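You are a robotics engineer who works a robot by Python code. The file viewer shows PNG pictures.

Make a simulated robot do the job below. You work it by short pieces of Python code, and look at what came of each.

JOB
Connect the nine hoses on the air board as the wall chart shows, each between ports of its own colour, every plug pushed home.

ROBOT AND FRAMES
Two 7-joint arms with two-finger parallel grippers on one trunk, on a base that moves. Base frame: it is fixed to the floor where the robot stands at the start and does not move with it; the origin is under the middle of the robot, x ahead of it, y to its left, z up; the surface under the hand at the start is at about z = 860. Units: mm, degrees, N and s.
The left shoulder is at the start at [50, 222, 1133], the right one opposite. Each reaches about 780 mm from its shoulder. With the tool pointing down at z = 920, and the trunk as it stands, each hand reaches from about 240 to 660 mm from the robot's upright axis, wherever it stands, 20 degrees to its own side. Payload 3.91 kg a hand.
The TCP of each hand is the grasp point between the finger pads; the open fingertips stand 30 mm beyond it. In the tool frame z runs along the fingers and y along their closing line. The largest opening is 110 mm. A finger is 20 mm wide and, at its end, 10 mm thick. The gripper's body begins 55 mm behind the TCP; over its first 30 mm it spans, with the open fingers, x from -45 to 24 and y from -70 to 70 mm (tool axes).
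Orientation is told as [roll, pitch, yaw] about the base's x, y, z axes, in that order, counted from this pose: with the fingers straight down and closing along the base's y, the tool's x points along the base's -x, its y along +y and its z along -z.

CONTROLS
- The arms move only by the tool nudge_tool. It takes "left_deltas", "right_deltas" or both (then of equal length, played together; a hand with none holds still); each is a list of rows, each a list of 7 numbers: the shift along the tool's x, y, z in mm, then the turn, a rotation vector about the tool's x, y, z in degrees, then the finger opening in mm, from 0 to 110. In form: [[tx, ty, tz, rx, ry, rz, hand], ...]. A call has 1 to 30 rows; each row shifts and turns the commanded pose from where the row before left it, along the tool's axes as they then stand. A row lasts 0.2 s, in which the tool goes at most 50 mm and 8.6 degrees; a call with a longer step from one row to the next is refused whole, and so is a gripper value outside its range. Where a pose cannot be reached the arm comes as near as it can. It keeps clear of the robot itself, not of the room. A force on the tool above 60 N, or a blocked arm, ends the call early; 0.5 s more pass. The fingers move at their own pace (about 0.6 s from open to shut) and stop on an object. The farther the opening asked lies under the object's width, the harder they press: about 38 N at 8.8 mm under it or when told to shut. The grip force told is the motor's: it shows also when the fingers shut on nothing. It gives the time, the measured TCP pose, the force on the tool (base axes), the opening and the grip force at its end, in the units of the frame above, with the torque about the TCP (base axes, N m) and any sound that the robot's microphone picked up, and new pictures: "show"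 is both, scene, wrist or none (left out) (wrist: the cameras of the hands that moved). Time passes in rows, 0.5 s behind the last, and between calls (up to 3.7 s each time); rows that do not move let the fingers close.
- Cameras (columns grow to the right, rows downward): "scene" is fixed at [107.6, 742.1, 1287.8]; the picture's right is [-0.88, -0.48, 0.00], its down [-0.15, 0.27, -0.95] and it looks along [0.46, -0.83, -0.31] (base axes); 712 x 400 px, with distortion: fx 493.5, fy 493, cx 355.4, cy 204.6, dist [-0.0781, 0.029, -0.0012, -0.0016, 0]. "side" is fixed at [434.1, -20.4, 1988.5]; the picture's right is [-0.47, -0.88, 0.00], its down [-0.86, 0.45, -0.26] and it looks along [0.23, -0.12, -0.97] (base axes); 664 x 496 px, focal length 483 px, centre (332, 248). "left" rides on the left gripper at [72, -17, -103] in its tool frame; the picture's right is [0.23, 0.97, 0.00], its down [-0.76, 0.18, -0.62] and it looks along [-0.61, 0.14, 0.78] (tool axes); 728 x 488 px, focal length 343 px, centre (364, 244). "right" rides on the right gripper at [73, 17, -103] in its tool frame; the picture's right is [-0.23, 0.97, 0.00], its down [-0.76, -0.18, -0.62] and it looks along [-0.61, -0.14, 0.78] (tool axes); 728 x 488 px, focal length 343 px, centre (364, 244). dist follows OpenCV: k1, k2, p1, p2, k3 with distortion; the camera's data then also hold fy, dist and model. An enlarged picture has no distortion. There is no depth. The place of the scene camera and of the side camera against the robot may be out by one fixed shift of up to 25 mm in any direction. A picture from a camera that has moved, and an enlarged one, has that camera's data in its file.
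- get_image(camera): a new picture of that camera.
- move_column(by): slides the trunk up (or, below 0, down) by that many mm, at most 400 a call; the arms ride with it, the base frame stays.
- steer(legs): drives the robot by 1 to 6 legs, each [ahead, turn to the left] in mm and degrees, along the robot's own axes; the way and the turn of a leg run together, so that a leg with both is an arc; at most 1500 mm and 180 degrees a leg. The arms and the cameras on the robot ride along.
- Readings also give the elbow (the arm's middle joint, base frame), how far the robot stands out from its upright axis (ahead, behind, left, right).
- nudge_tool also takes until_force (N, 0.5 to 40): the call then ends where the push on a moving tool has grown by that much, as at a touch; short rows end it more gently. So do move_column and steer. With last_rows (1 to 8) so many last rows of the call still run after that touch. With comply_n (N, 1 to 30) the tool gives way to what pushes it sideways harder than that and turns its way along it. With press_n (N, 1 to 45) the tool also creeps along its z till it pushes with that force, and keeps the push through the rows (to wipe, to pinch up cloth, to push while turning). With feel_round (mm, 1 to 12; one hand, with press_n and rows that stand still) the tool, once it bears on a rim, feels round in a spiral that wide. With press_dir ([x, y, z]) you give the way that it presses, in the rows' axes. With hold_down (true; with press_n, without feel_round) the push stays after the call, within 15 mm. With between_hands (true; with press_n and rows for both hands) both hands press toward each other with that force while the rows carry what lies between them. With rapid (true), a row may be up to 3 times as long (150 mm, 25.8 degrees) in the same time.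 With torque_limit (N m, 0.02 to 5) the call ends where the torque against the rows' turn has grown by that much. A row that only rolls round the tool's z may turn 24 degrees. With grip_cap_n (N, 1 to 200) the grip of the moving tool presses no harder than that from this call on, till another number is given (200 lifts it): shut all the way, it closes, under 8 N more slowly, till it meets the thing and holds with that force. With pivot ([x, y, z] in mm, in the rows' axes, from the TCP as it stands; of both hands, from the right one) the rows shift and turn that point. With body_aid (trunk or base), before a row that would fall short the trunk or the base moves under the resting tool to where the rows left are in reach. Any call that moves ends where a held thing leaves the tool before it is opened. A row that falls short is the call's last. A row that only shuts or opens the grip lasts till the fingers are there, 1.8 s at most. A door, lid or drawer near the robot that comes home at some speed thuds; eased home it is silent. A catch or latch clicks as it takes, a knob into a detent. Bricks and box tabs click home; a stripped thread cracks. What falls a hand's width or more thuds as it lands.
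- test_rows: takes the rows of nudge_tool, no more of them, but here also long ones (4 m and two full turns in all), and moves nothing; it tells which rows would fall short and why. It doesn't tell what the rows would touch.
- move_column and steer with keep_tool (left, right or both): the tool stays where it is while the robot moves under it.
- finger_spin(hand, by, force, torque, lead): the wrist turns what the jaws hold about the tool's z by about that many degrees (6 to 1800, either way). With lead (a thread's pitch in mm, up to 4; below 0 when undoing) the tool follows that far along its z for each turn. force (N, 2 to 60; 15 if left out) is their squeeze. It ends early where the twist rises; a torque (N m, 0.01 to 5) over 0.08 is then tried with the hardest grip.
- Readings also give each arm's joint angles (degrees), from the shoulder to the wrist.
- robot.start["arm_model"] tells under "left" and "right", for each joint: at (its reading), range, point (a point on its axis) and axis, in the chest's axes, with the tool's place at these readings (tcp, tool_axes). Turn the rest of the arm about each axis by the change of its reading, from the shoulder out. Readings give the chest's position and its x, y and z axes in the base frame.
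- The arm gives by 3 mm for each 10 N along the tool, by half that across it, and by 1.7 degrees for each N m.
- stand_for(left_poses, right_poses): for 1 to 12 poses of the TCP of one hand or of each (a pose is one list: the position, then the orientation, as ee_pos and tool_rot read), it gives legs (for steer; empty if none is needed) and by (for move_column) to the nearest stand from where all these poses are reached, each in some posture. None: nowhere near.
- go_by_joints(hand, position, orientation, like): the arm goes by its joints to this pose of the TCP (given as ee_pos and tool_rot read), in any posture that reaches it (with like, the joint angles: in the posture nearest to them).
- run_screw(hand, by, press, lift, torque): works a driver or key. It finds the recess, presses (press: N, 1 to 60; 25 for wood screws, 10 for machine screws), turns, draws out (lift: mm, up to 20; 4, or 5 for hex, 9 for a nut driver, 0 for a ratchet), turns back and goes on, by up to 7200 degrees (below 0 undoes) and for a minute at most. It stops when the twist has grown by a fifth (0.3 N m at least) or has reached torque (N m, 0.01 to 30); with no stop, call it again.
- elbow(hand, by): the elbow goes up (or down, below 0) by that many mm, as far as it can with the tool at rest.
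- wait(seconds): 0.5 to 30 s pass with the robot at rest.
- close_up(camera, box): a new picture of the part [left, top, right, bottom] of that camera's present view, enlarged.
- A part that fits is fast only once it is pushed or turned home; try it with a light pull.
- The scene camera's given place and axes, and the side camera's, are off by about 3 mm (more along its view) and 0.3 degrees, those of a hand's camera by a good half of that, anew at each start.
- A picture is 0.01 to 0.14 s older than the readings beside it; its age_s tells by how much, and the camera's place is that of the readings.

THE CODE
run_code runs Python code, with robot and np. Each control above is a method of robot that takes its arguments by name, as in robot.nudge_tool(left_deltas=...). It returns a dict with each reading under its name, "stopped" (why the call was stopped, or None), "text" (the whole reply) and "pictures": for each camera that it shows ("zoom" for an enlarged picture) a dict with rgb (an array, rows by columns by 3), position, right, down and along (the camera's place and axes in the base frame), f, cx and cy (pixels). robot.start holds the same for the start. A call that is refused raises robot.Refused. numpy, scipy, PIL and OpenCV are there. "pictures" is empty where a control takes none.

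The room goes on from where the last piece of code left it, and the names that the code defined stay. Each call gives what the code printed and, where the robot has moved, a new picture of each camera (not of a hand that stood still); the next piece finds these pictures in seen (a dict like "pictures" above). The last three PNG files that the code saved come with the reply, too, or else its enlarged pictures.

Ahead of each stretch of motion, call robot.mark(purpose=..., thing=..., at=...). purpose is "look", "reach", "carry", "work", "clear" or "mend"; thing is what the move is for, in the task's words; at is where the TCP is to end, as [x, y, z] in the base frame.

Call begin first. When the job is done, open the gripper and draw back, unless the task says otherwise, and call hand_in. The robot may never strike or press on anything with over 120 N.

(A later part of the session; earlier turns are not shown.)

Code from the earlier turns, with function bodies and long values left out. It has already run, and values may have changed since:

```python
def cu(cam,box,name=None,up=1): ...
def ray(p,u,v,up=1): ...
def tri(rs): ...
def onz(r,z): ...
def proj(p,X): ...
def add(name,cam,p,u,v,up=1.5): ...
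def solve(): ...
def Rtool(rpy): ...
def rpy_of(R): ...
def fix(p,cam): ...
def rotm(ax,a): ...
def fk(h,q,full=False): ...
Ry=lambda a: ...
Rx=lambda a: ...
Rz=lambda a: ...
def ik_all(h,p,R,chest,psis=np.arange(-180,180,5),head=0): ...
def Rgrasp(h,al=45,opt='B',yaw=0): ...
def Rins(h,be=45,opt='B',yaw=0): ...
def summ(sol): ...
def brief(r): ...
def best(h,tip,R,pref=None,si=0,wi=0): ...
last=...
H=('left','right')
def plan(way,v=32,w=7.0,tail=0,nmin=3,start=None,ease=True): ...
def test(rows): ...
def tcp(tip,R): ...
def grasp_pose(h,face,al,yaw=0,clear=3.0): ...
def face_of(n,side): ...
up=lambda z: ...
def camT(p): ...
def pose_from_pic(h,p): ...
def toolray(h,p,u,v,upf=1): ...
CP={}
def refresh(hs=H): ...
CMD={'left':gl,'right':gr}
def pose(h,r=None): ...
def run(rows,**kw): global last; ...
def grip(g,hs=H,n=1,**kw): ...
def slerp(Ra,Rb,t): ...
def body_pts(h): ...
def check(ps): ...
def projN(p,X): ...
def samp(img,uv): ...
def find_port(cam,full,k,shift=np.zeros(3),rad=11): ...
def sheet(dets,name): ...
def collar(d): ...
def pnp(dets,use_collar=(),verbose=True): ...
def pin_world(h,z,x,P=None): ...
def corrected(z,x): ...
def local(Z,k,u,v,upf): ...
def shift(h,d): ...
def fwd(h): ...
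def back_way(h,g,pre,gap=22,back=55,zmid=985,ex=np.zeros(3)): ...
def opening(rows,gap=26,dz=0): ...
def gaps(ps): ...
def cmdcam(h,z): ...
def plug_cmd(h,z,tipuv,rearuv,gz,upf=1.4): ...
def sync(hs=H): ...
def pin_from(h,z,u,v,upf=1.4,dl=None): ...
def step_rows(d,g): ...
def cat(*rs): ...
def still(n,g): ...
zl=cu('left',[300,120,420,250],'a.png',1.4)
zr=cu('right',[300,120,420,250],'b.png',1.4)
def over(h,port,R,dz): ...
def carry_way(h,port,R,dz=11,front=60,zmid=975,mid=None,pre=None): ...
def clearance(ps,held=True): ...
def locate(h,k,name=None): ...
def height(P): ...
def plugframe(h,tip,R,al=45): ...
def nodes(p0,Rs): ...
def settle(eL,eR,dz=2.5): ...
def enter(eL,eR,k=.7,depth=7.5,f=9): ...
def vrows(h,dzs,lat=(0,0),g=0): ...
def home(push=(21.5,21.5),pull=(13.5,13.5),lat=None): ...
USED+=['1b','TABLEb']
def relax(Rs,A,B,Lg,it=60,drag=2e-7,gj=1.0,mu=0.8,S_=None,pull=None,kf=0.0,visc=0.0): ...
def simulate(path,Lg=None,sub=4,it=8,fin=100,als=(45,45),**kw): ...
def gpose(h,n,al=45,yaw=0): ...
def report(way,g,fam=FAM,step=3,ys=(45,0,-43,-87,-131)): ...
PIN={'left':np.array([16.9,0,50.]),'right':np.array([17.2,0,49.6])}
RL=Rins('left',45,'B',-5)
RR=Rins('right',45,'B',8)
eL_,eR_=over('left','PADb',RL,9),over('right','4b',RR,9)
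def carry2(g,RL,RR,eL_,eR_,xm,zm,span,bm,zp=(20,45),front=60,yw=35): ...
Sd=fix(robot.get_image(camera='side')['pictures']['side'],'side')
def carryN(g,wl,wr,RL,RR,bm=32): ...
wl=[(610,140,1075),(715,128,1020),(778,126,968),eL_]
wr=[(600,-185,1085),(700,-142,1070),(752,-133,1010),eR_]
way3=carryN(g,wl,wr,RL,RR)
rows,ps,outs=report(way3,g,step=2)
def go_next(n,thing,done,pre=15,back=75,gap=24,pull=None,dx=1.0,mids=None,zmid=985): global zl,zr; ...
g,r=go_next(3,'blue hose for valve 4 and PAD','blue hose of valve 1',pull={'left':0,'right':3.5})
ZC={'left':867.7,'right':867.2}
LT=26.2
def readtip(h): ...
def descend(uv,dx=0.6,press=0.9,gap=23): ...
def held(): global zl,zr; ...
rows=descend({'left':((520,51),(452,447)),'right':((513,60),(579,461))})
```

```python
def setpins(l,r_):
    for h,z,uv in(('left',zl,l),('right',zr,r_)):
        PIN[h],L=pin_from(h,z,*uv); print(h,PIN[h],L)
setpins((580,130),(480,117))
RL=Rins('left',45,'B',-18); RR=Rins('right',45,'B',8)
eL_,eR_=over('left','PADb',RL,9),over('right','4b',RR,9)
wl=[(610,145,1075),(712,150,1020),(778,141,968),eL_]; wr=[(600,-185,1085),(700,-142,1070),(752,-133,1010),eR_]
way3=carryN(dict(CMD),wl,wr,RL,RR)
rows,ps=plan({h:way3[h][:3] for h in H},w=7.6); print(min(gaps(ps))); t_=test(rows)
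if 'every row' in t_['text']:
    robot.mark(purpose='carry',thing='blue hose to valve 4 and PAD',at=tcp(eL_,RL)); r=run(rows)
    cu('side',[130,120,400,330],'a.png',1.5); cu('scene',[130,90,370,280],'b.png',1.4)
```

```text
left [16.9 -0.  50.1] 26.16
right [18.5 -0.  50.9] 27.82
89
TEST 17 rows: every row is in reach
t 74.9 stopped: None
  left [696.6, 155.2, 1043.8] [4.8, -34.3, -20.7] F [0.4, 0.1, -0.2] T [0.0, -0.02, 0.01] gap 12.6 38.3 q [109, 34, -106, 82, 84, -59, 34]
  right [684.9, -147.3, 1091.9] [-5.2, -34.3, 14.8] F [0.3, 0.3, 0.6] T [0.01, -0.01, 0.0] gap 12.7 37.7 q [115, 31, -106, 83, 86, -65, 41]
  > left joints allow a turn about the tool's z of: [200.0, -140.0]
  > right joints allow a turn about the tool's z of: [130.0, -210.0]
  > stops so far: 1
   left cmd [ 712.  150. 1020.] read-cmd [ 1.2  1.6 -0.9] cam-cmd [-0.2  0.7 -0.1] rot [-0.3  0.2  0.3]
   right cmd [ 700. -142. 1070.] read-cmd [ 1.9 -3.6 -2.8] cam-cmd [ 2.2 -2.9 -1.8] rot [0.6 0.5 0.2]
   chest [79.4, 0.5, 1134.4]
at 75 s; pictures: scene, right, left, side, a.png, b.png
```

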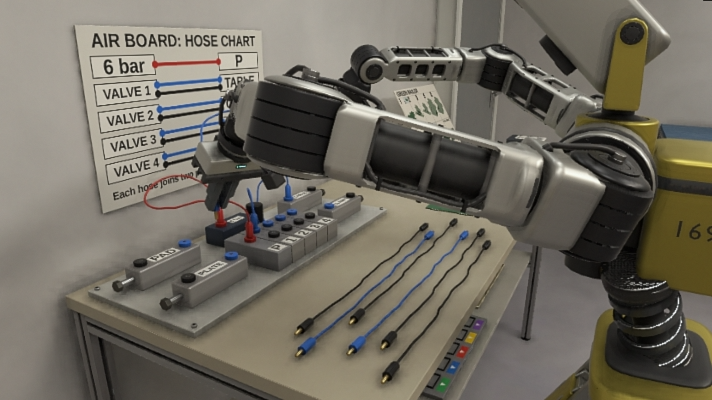

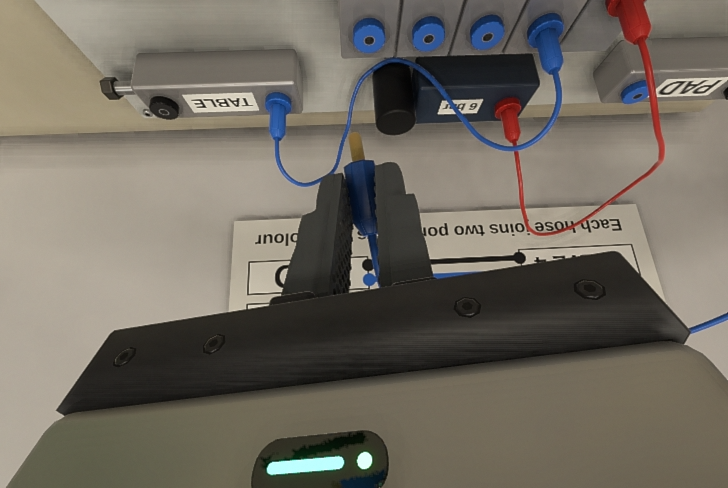

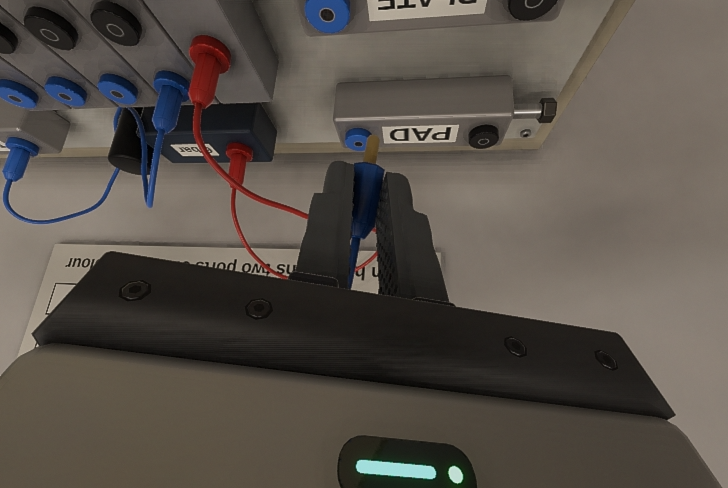

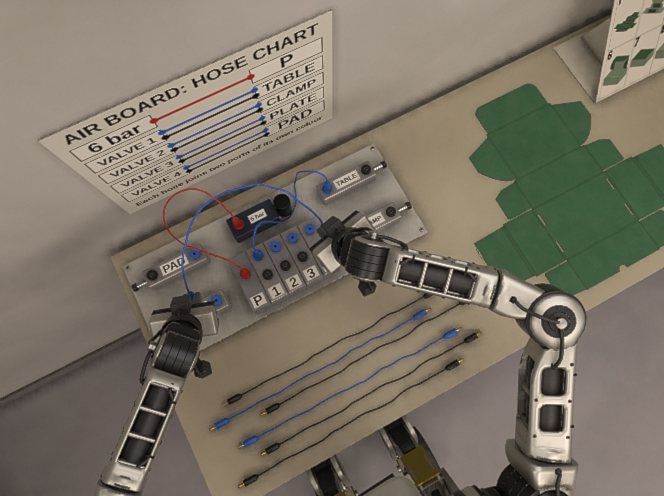

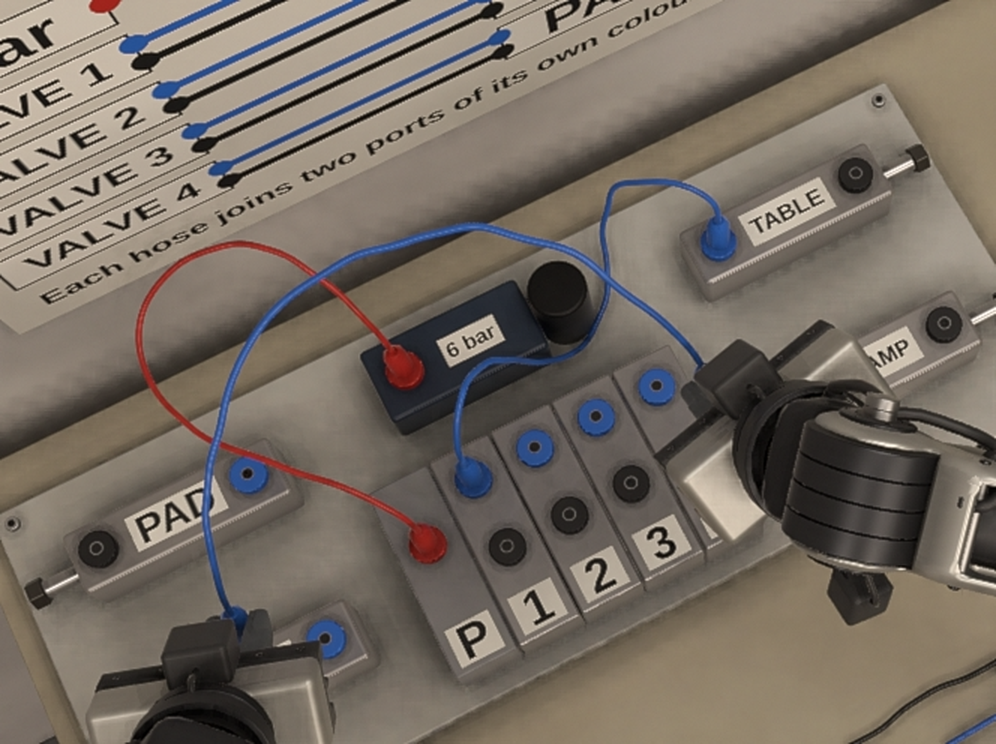

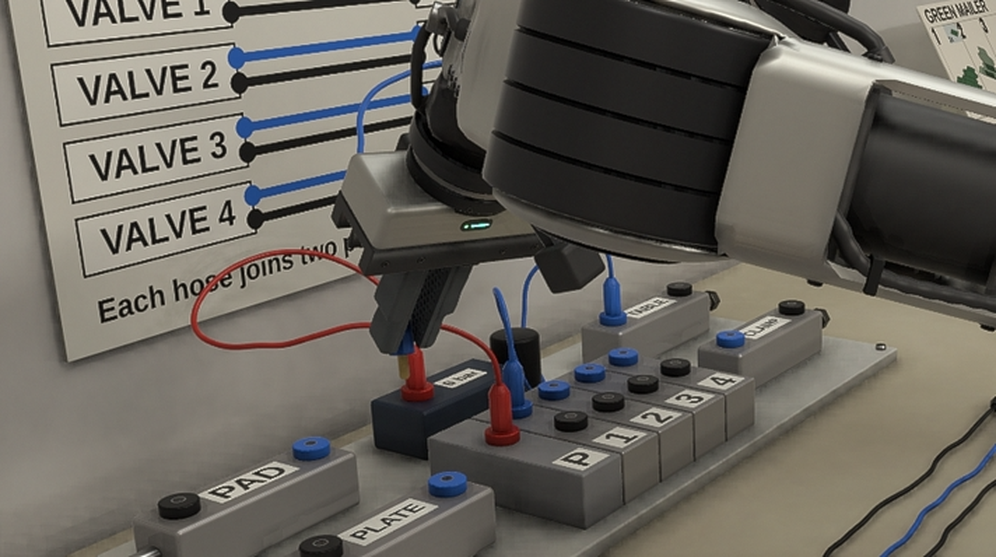

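```python
way={h:way3[h][3:] for h in H}
for h in H: e=way[h][-1]; way[h].insert(1,(e[0]+[-7,2 if h=='left' else 0,8],e[1],0))
rows,ps=plan(way,v=26); clearance(ps); t_=test(rows)
if 'every row' in t_['text']:
    r=run(rows); eL,ZL=locate('left','PADb','a.png'); eR,ZR=locate('right','4b','b.png'); cu('side',[130,120,400,330],'c.png',1.5)
```

```text
least clearance of the hand bodies (72, 'left', 7, [789.0, 159.0, 990.0])
TEST 8 rows: every row is in reach
t 77.1 stopped: None
  left [811.2, 134.3, 973.4] [-0.3, -44.5, -17.3] F [-0.2, -0.3, 0.3] T [0.01, 0.01, -0.01] gap 12.6 37.7 q [91, 17, -100, 45, 87, -40, 16]
  right [740.0, -135.1, 975.1] [0.5, -44.6, 7.9] F [0.7, -0.8, -0.4] T [-0.03, 0.03, 0.01] gap 12.7 37.8 q [100, 28, -110, 77, 65, -45, 57]
  > left joints allow a turn about the tool's z of: [180.0, -150.0]
  > right joints allow a turn about the tool's z of: [180.0, -230.0]
  > stops so far: 1
   left cmd [830.3 126.2 954.5] read-cmd [ 0.9  1.7 -2.5] cam-cmd [ 0.9  1.6 -1.3] rot [-0.1  0.5  0.5]
   right cmd [ 761.6 -131.5  959.6] read-cmd [-0.8 -0.5 -5.9] cam-cmd [-0.  -0.1 -3.1] rot [0.3 0.4 0.3]
   chest [80.9, 0.2, 1134.3]
   pnp dx [-2.44, 2.05, -1.36, -0.05, 0.04, -0.03] sd [0.35, 0.6, 0.51] n 2 cost 3.1 [('PADb', np.float64(23.73))]
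left PADb pin-port [1.44, 2.27, 7.42] used ['PADb', 'PADk'] true-cmd [-1.7  3.6 -2.6] tilt [-0.3 -0.2]
   pnp dx [-3.26, 1.05, -1.44, -0.13, 0.13, -0.17] sd [0.12, 0.14, 0.2] n 6 cost 2.0 []
right 4b pin-port [0.78, 0.47, 8.65] used ['TABLEk', 'CLAMPb', '2b', '3b', '4b', '4k'] true-cmd [-3.5  0.4 -4.8] tilt [-0.5  0.1]
at 77 s; pictures: scene, right, left, side, a.png, b.png, c.png
```

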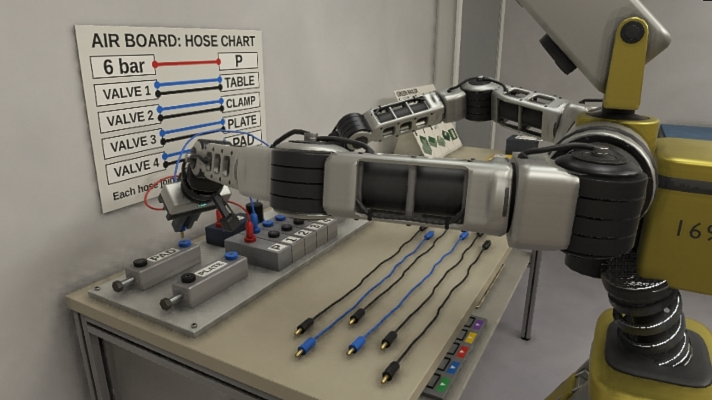

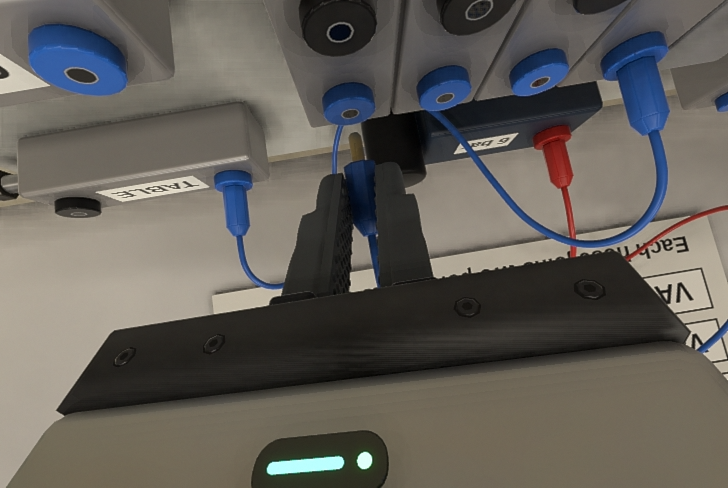

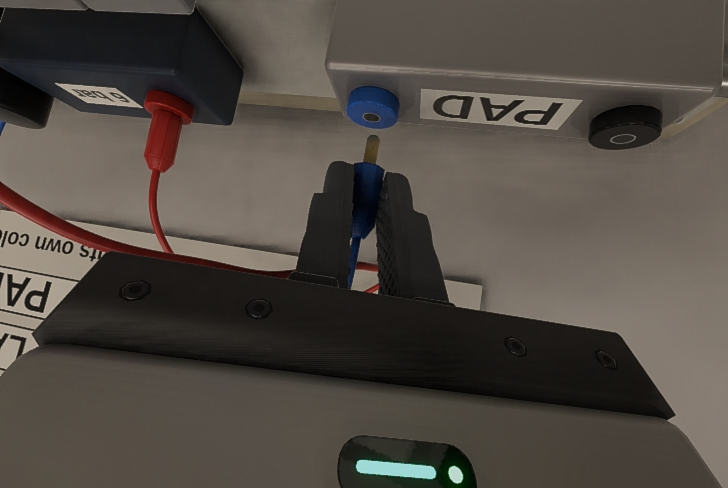

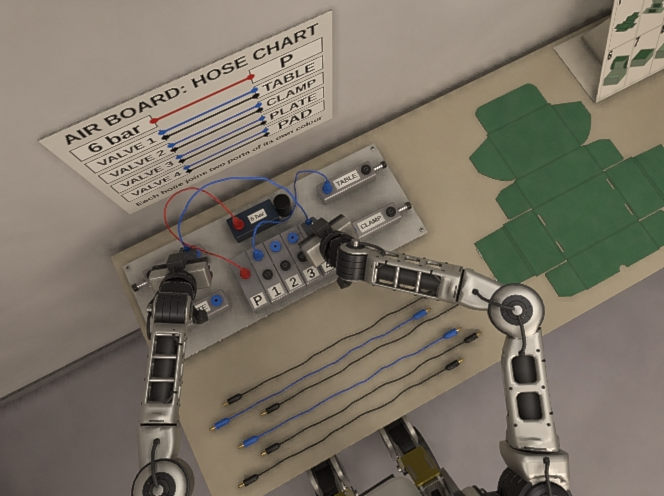

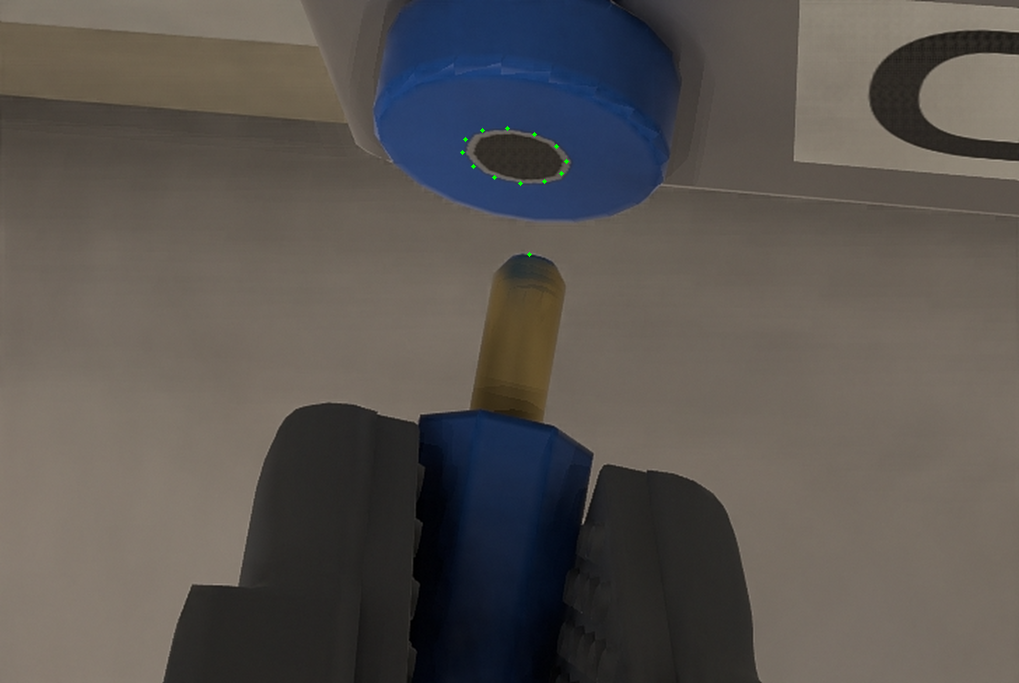

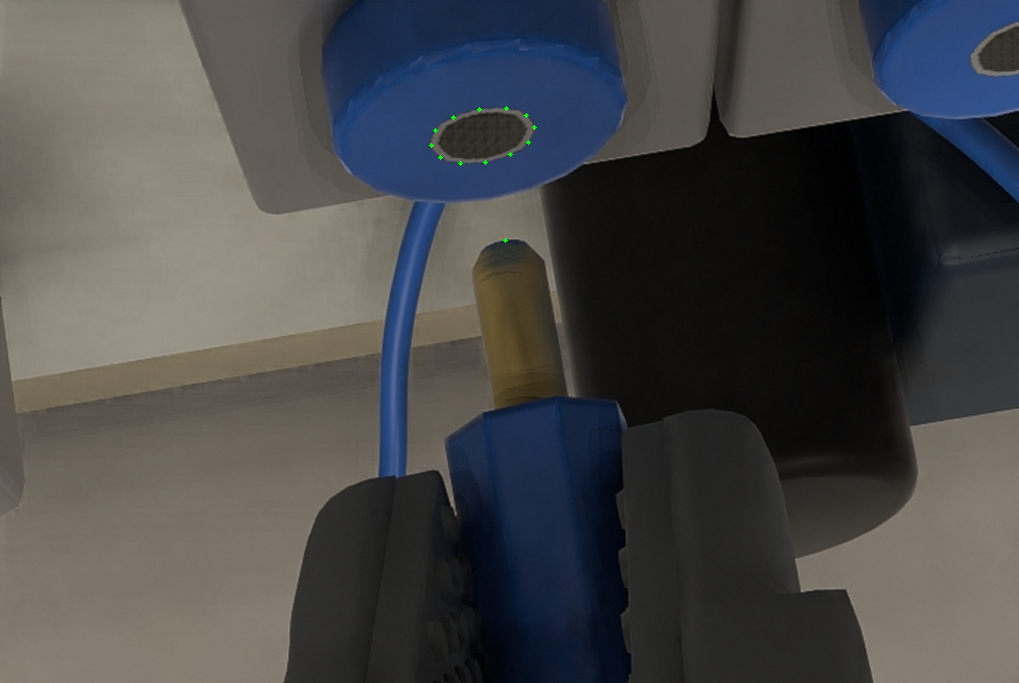

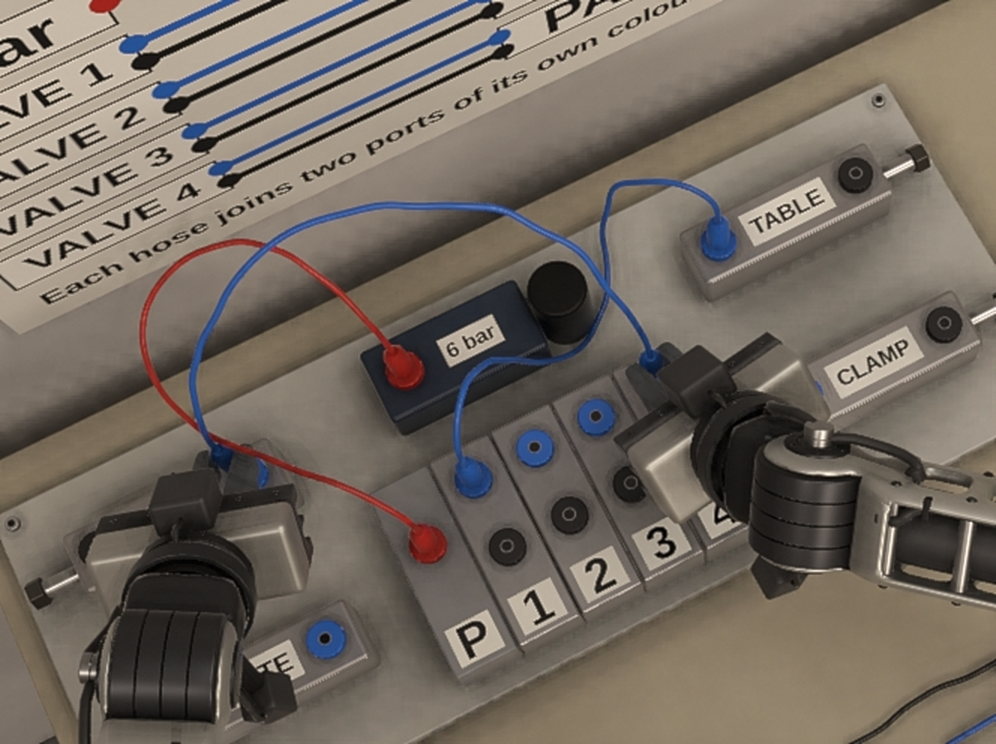

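```python
def enter(eL,eR,k=.8,depth=7.5,f=9):
    way={h:[shift(h,[-k*e[0],-k*e[1],-(e[2]-2.5)*.75]),shift(h,[-k*e[0],-k*e[1],-e[2]-depth])] for h,e in(('left',eL),('right',eR))}
    rows,ps=plan(way,v=3.5,tail=2); r=run(rows,until_force=f); print('mean',r.get('left_mean force'),r.get('right_mean force'))
    cu('left',[310,100,430,220],'a.png',1.); cu('right',[295,100,415,220],'b.png',1.); return r
robot.mark(purpose='work',thing='blue plugs into PAD and valve 4',at=tcp(CMD['left'][0]-up(22),RL))
r=enter(eL,eR)
```

```text
t 79.2 stopped: None
  left [809.9, 131.6, 961.3] [-0.4, -44.7, -17.2] F [-1.4, 0.5, 2.0] T [0.01, -0.02, 0.03] gap 12.6 38.4 q [90, 17, -100, 46, 86, -39, 17]
  right [740.4, -136.1, 962.2] [0.8, -45.1, 7.8] F [2.5, 0.1, 1.8] T [0.02, -0.14, 0.0] gap 12.7 37.7 q [99, 28, -112, 77, 63, -43, 60]
  > left joints allow a turn about the tool's z of: [190.0, -150.0]
  > right joints allow a turn about the tool's z of: [180.0, -240.0]
  > stops so far: 1
   left cmd [829.1 124.4 939.5] read-cmd [0.9 0.8 0.4] cam-cmd [0.1 1.3 0.9] rot [-0.2  0.4  0.5]
   right cmd [ 761.  -131.8  943.5] read-cmd [ 0.4 -1.  -2.4] cam-cmd [-0.4 -0.1  0.4] rot [ 0.6 -0.   0.4]
   chest [80.5, -0.4, 1135.1]
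mean [-1.16, 0.3, 2.39] [2.06, 0.55, 1.96]
at 79 s; pictures: scene, right, left, side, a.png, b.png
```

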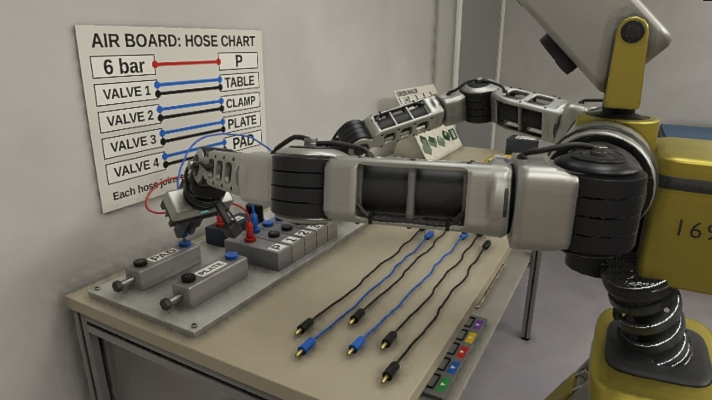

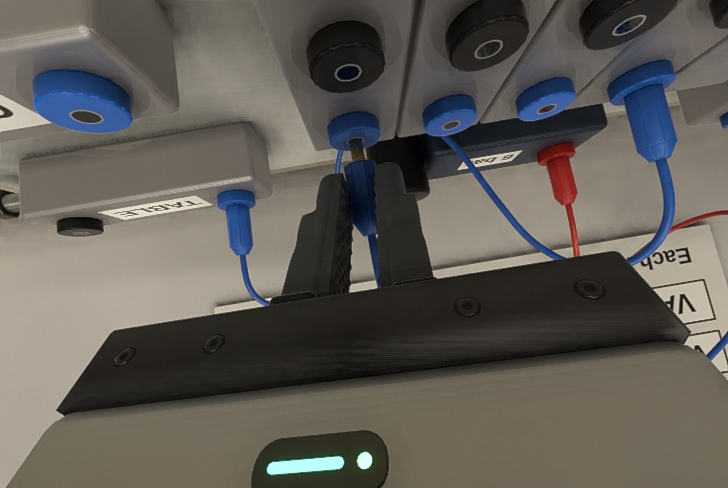

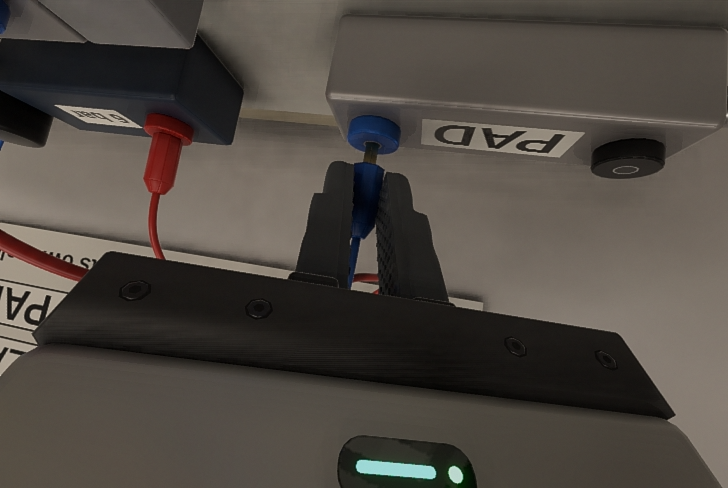

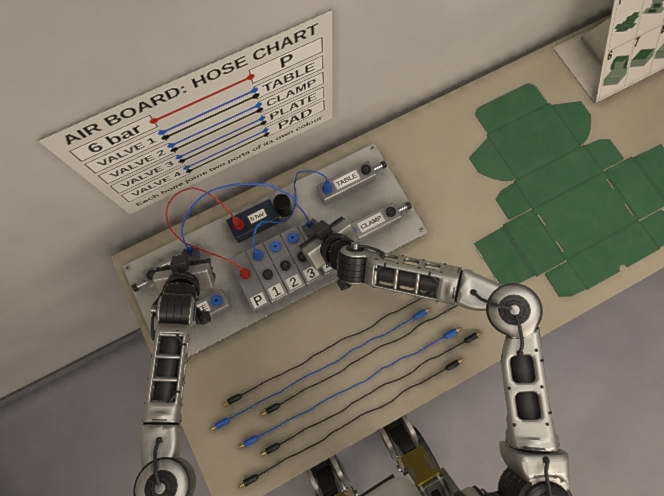

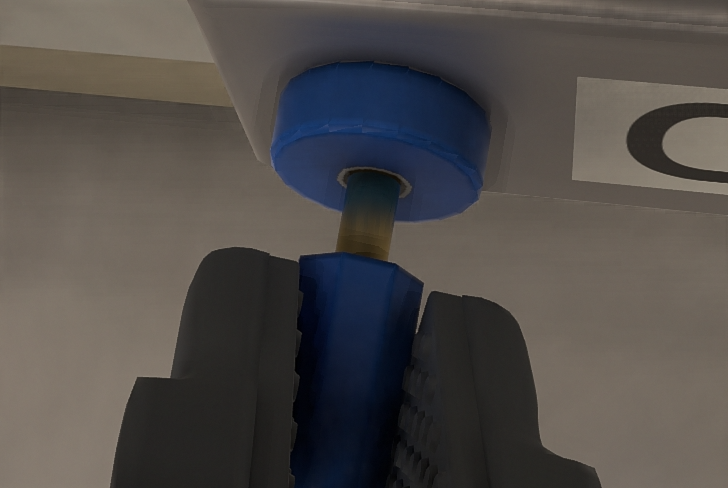

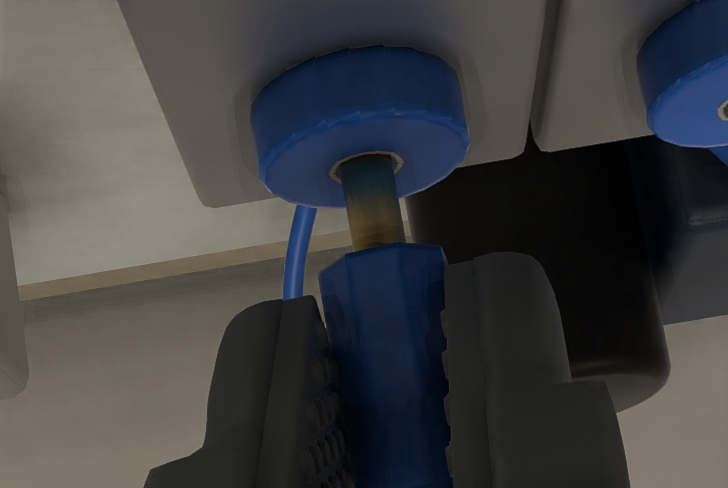

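```python
r=home((22.5,22.5),(16.5,16.5))
```

```text
t 82.1 stopped: None
  left [809.7, 131.6, 949.5] [-0.2, -44.2, -17.2] F [0.2, 2.7, -7.1] T [0.1, 0.08, 0.01] gap 12.6 38.2 q [90, 16, -104, 45, 88, -38, 17]
  right [740.1, -135.8, 952.2] [1.2, -44.3, 7.3] F [1.4, 2.3, -3.9] T [0.05, -0.1, 0.09] gap 12.7 38.2 q [98, 27, -113, 77, 63, -43, 60]
  > left joints allow a turn about the tool's z of: [190.0, -150.0]
  > right joints allow a turn about the tool's z of: [180.0, -240.0]
  > heard: snap, snap
  > stops so far: 1
   left cmd [828.9 124.4 933.5] read-cmd [ 0.8  0.9 -5.6] cam-cmd [ 1.1 -0.  -4.8] rot [0.1 0.8 0.7]
   right cmd [ 761.4 -131.7  937.5] read-cmd [-0.6 -0.8 -6.7] cam-cmd [-0.6 -1.  -5.5] rot [0.8 0.8 0.1]
   chest [80.4, 0.6, 1134.4]
mean [0.89, 1.6, -6.05] [1.64, 2.86, -3.71]
at 82 s; pictures: scene, right, left, side, a.png, b.png
```

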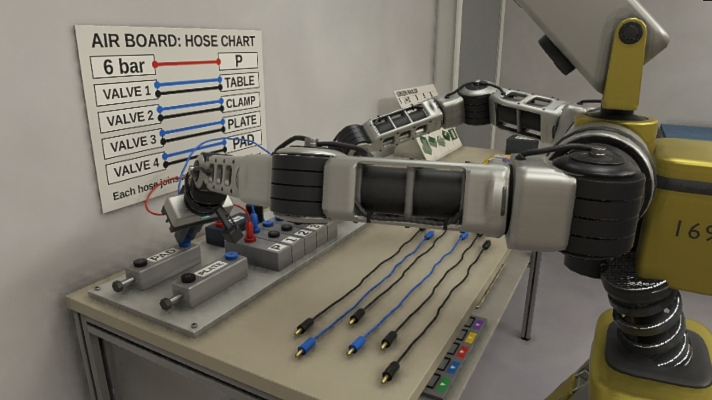

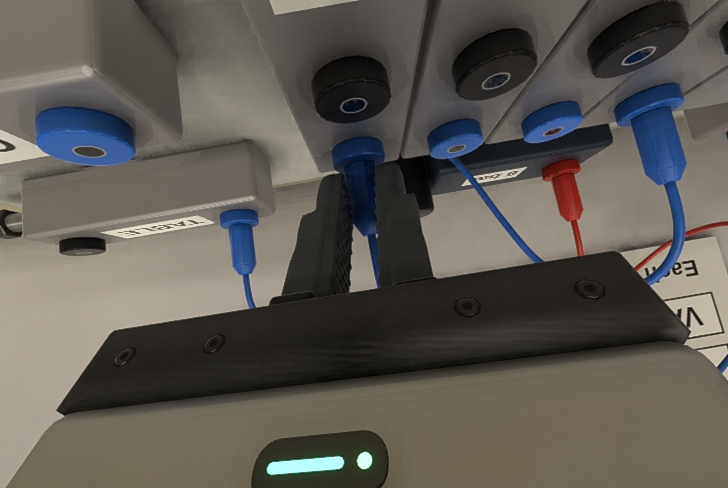

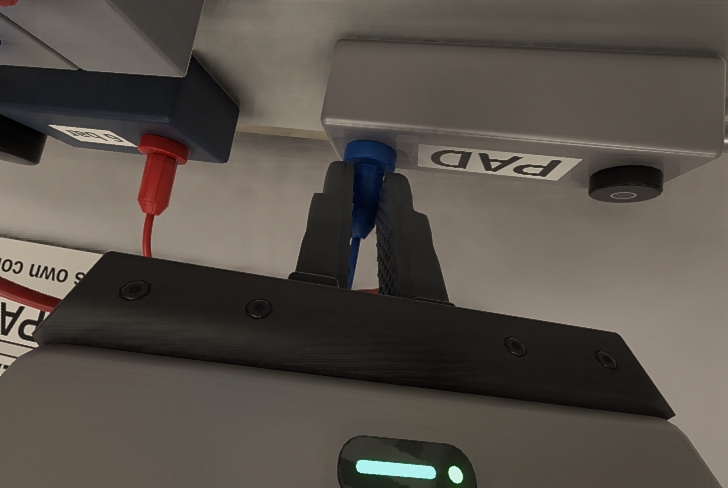

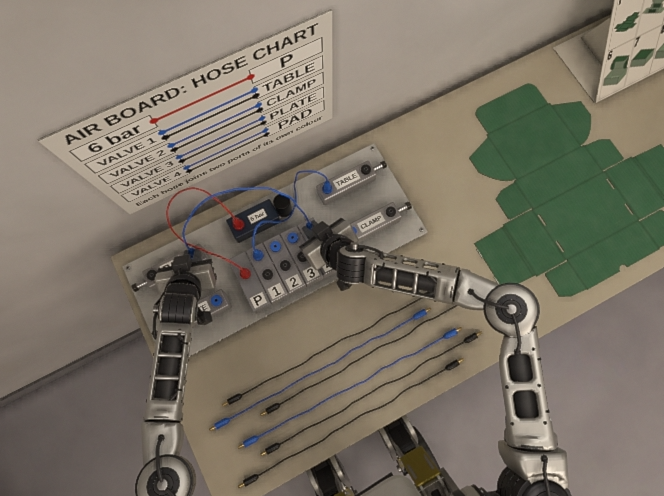

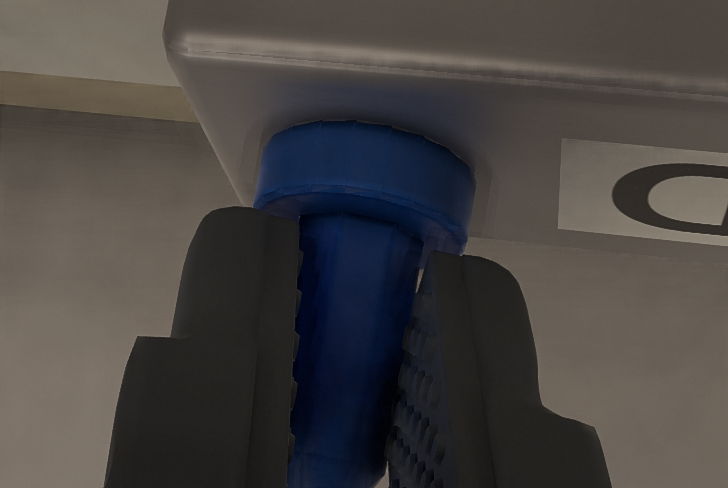

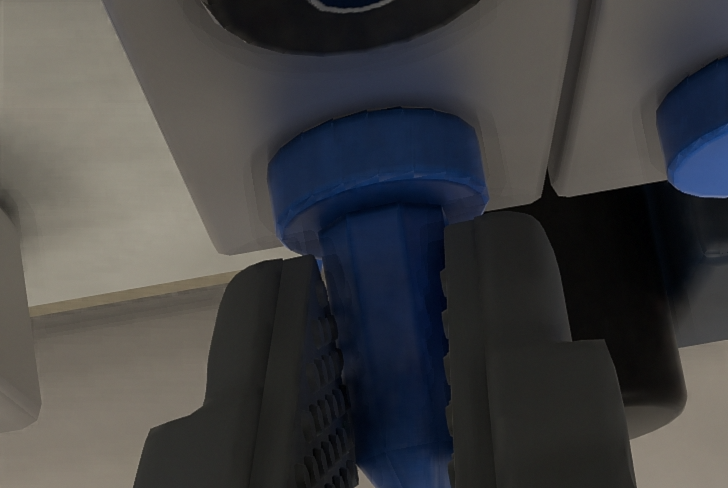

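```python
USED+=['4b','PADb']
OFFG={'left':np.array([1.0,-1.6,-1.]),'right':np.array([-1.2,0.2,-2.8])}
g,r=go_next(5,'blue hose for valve 2 and CLAMP','blue hose of valve 4',dx=1.5)
```

```text
least clearance of the hand bodies (52, 'left', 19, [497.0, 148.0, 911.0])
gaps 82
TEST 21 rows: every row is in reach
t 88.1 stopped: None
  left [469.7, 215.8, 903.8] [-0.5, 44.8, -90.0] F [0.5, -0.1, -0.2] T [0.03, -0.03, 0.01] gap 23.6 0.0 q [106, 21, -128, 107, 89, -100, -9]
  right [474.2, -249.4, 904.5] [0.8, 44.7, 90.6] F [-0.1, 0.6, -0.1] T [0.0, 0.02, -0.03] gap 24.8 0.1 q [108, 25, -132, 109, 87, -97, -13]
  > left joints allow a turn about the tool's z of: [160.0, -180.0]
  > right joints allow a turn about the tool's z of: [180.0, -150.0]
  > stops so far: 1
   left cmd [471.6 239.8 882.4] read-cmd [-2.1 -2.8  0.1] cam-cmd [-1.  -3.9  0.4] rot [-0.2  0.4  0.4]
   right cmd [ 475.6 -270.   884.2] read-cmd [-1.6 -0.5 -1. ] cam-cmd [-0.2  0.4 -0.9] rot [0.3 0.6 0. ]
   chest [79.9, -0.3, 1134.3]
at 88 s; pictures: scene, right, left, side, a.png, b.png, c.png
```

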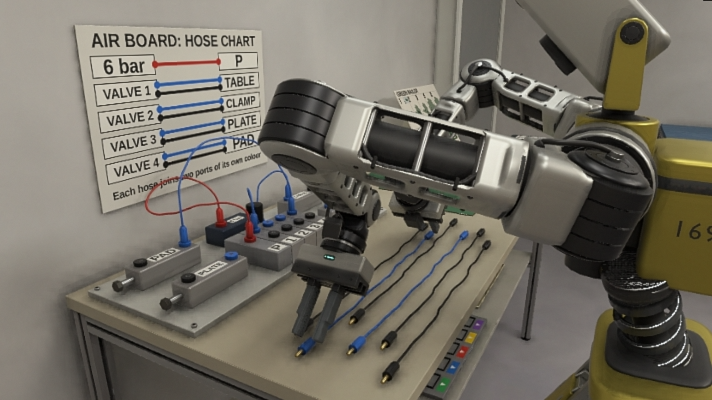

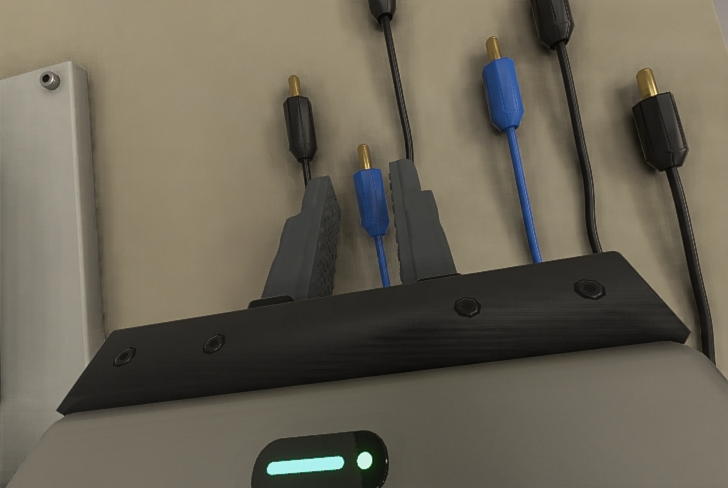

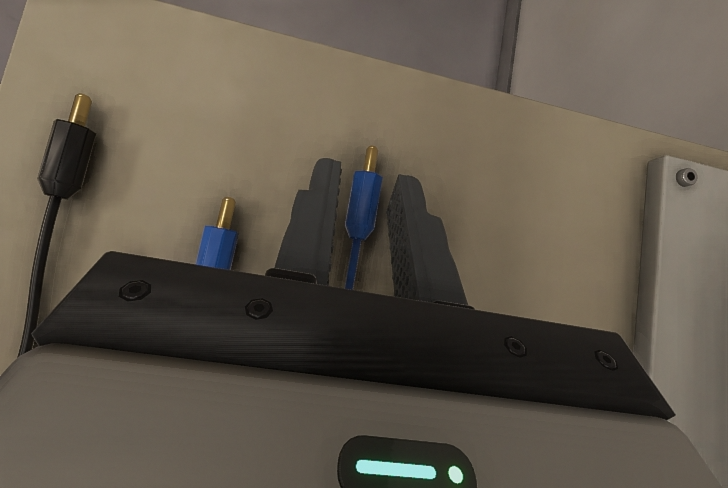

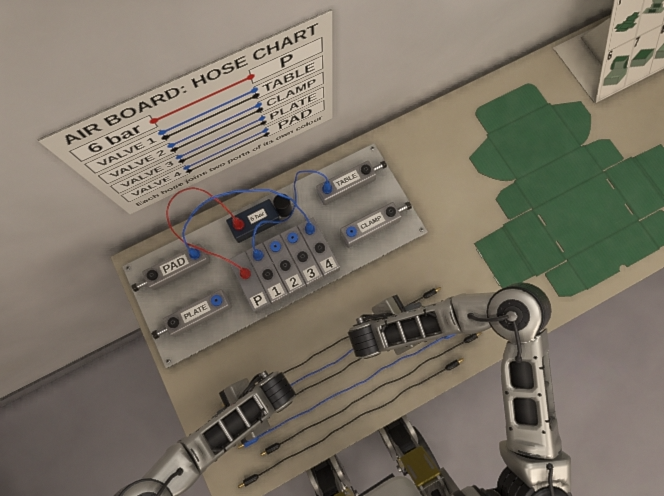

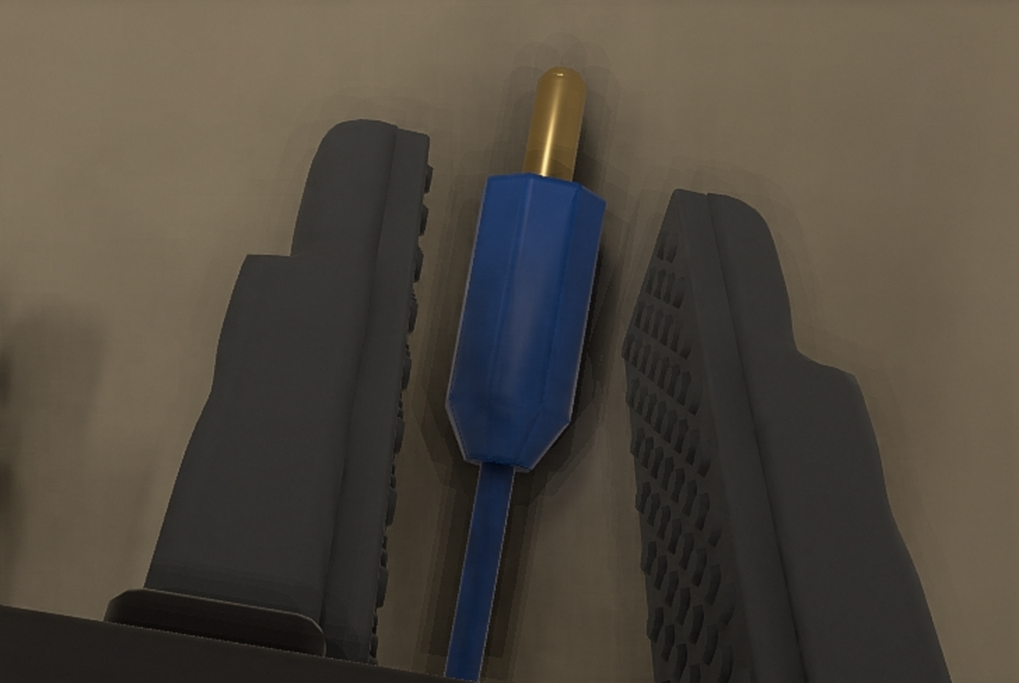

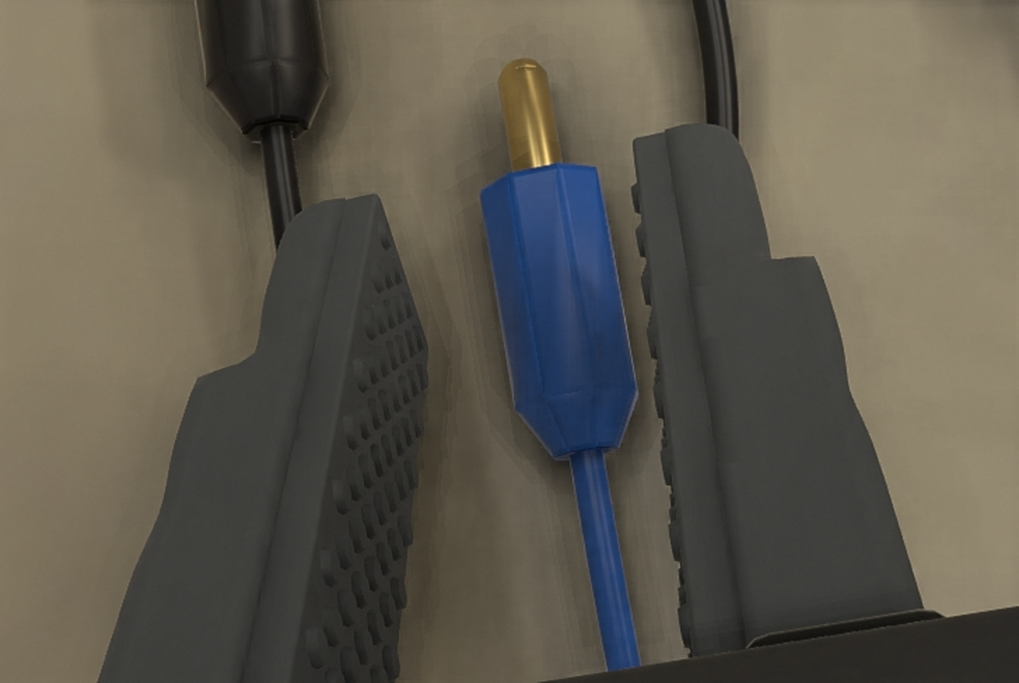

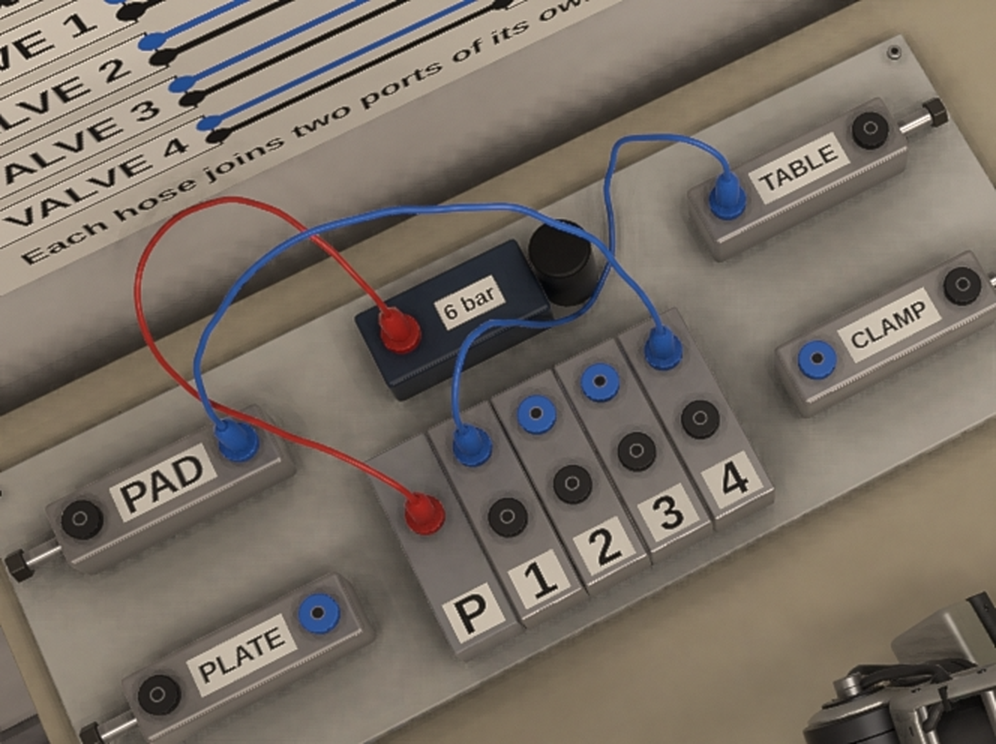

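```python
print(onz(ray(cmdcam('right',zr),722,110,1.4),863),onz(ray(cmdcam('right',zr),290,220,1.4),866))
def descend(uv,dx=(0.,0.),press=(1.3,0.9),gap=23):
    way={}
    for i,(h,z) in enumerate((('left',zl),('right',zr))):
        gz=CMD[h][0][2]-(readtip(h)[2]-ZC[h]); face,yaw=plug_cmd(h,z,*uv[h],gz); yaw=float(np.clip(yaw,-12,12)); yaw*=.6 if abs(yaw)<3 else 1
        a=Rz(yaw)@np.array([0,1. if h=='left' else -1.,0]); tip=face-a*(LT-14)+[dx[i],0,0]; tip[2]=gz-press[i]; R=Rgrasp(h,45,'B',yaw)
        way[h]=[(tip+up((CMD[h][0][2]-tip[2])*.6),R,gap),(tip,R,gap)]; print('  ->',tip-CMD[h][0])
    rows,ps=plan(way,v=6); return rows
rows=descend({'left':((563,67),(497,464)),'right':((521,58),(586,451))},dx=(0,1.5),gap=22)
r=run(cat(rows,still(1,22),still(1,0))); held()
```

```text
[ 452.4 -288.5  863. ] [ 504.9 -285.4  866. ]
left face [473.8 253.2 865.2] yaw 0.1 len 47.4
  -> [  2.2   1.3 -16.2]
right face [ 474.3 -284.7  866.4] yaw -0.3 len 47.3
  -> [  0.3  -2.4 -16.9]
t 89.8 stopped: None
  left [472.6, 218.5, 887.4] [-0.4, 44.8, -89.9] F [0.4, 1.6, -0.5] T [0.0, 0.01, 0.03] gap 12.8 37.8 q [104, 20, -129, 105, 88, -98, -9]
  right [474.3, -252.1, 889.9] [1.7, 45.2, 90.7] F [-2.4, -1.1, 11.0] T [-0.2, 0.24, -0.02] gap 12.7 38.2 q [106, 25, -132, 107, 86, -97, -12]
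  > left joints allow a turn about the tool's z of: [160.0, -180.0]
  > right joints allow a turn about the tool's z of: [180.0, -160.0]
  > stops so far: 1
   left cmd [473.8 241.  866.1] read-cmd [-1.4 -1.4 -0. ] cam-cmd [-0.7 -2.4  1.6] rot [-0.2  0.3  0.4]
   right cmd [ 475.9 -272.5  867.2] read-cmd [-2.2 -0.9  1.5] cam-cmd [-1.   0.3  1.7] rot [-0.2  1.2 -0.3]
   chest [79.5, 0.4, 1133.8]
at 90 s; pictures: scene, right, left, side, a.png, b.png
```

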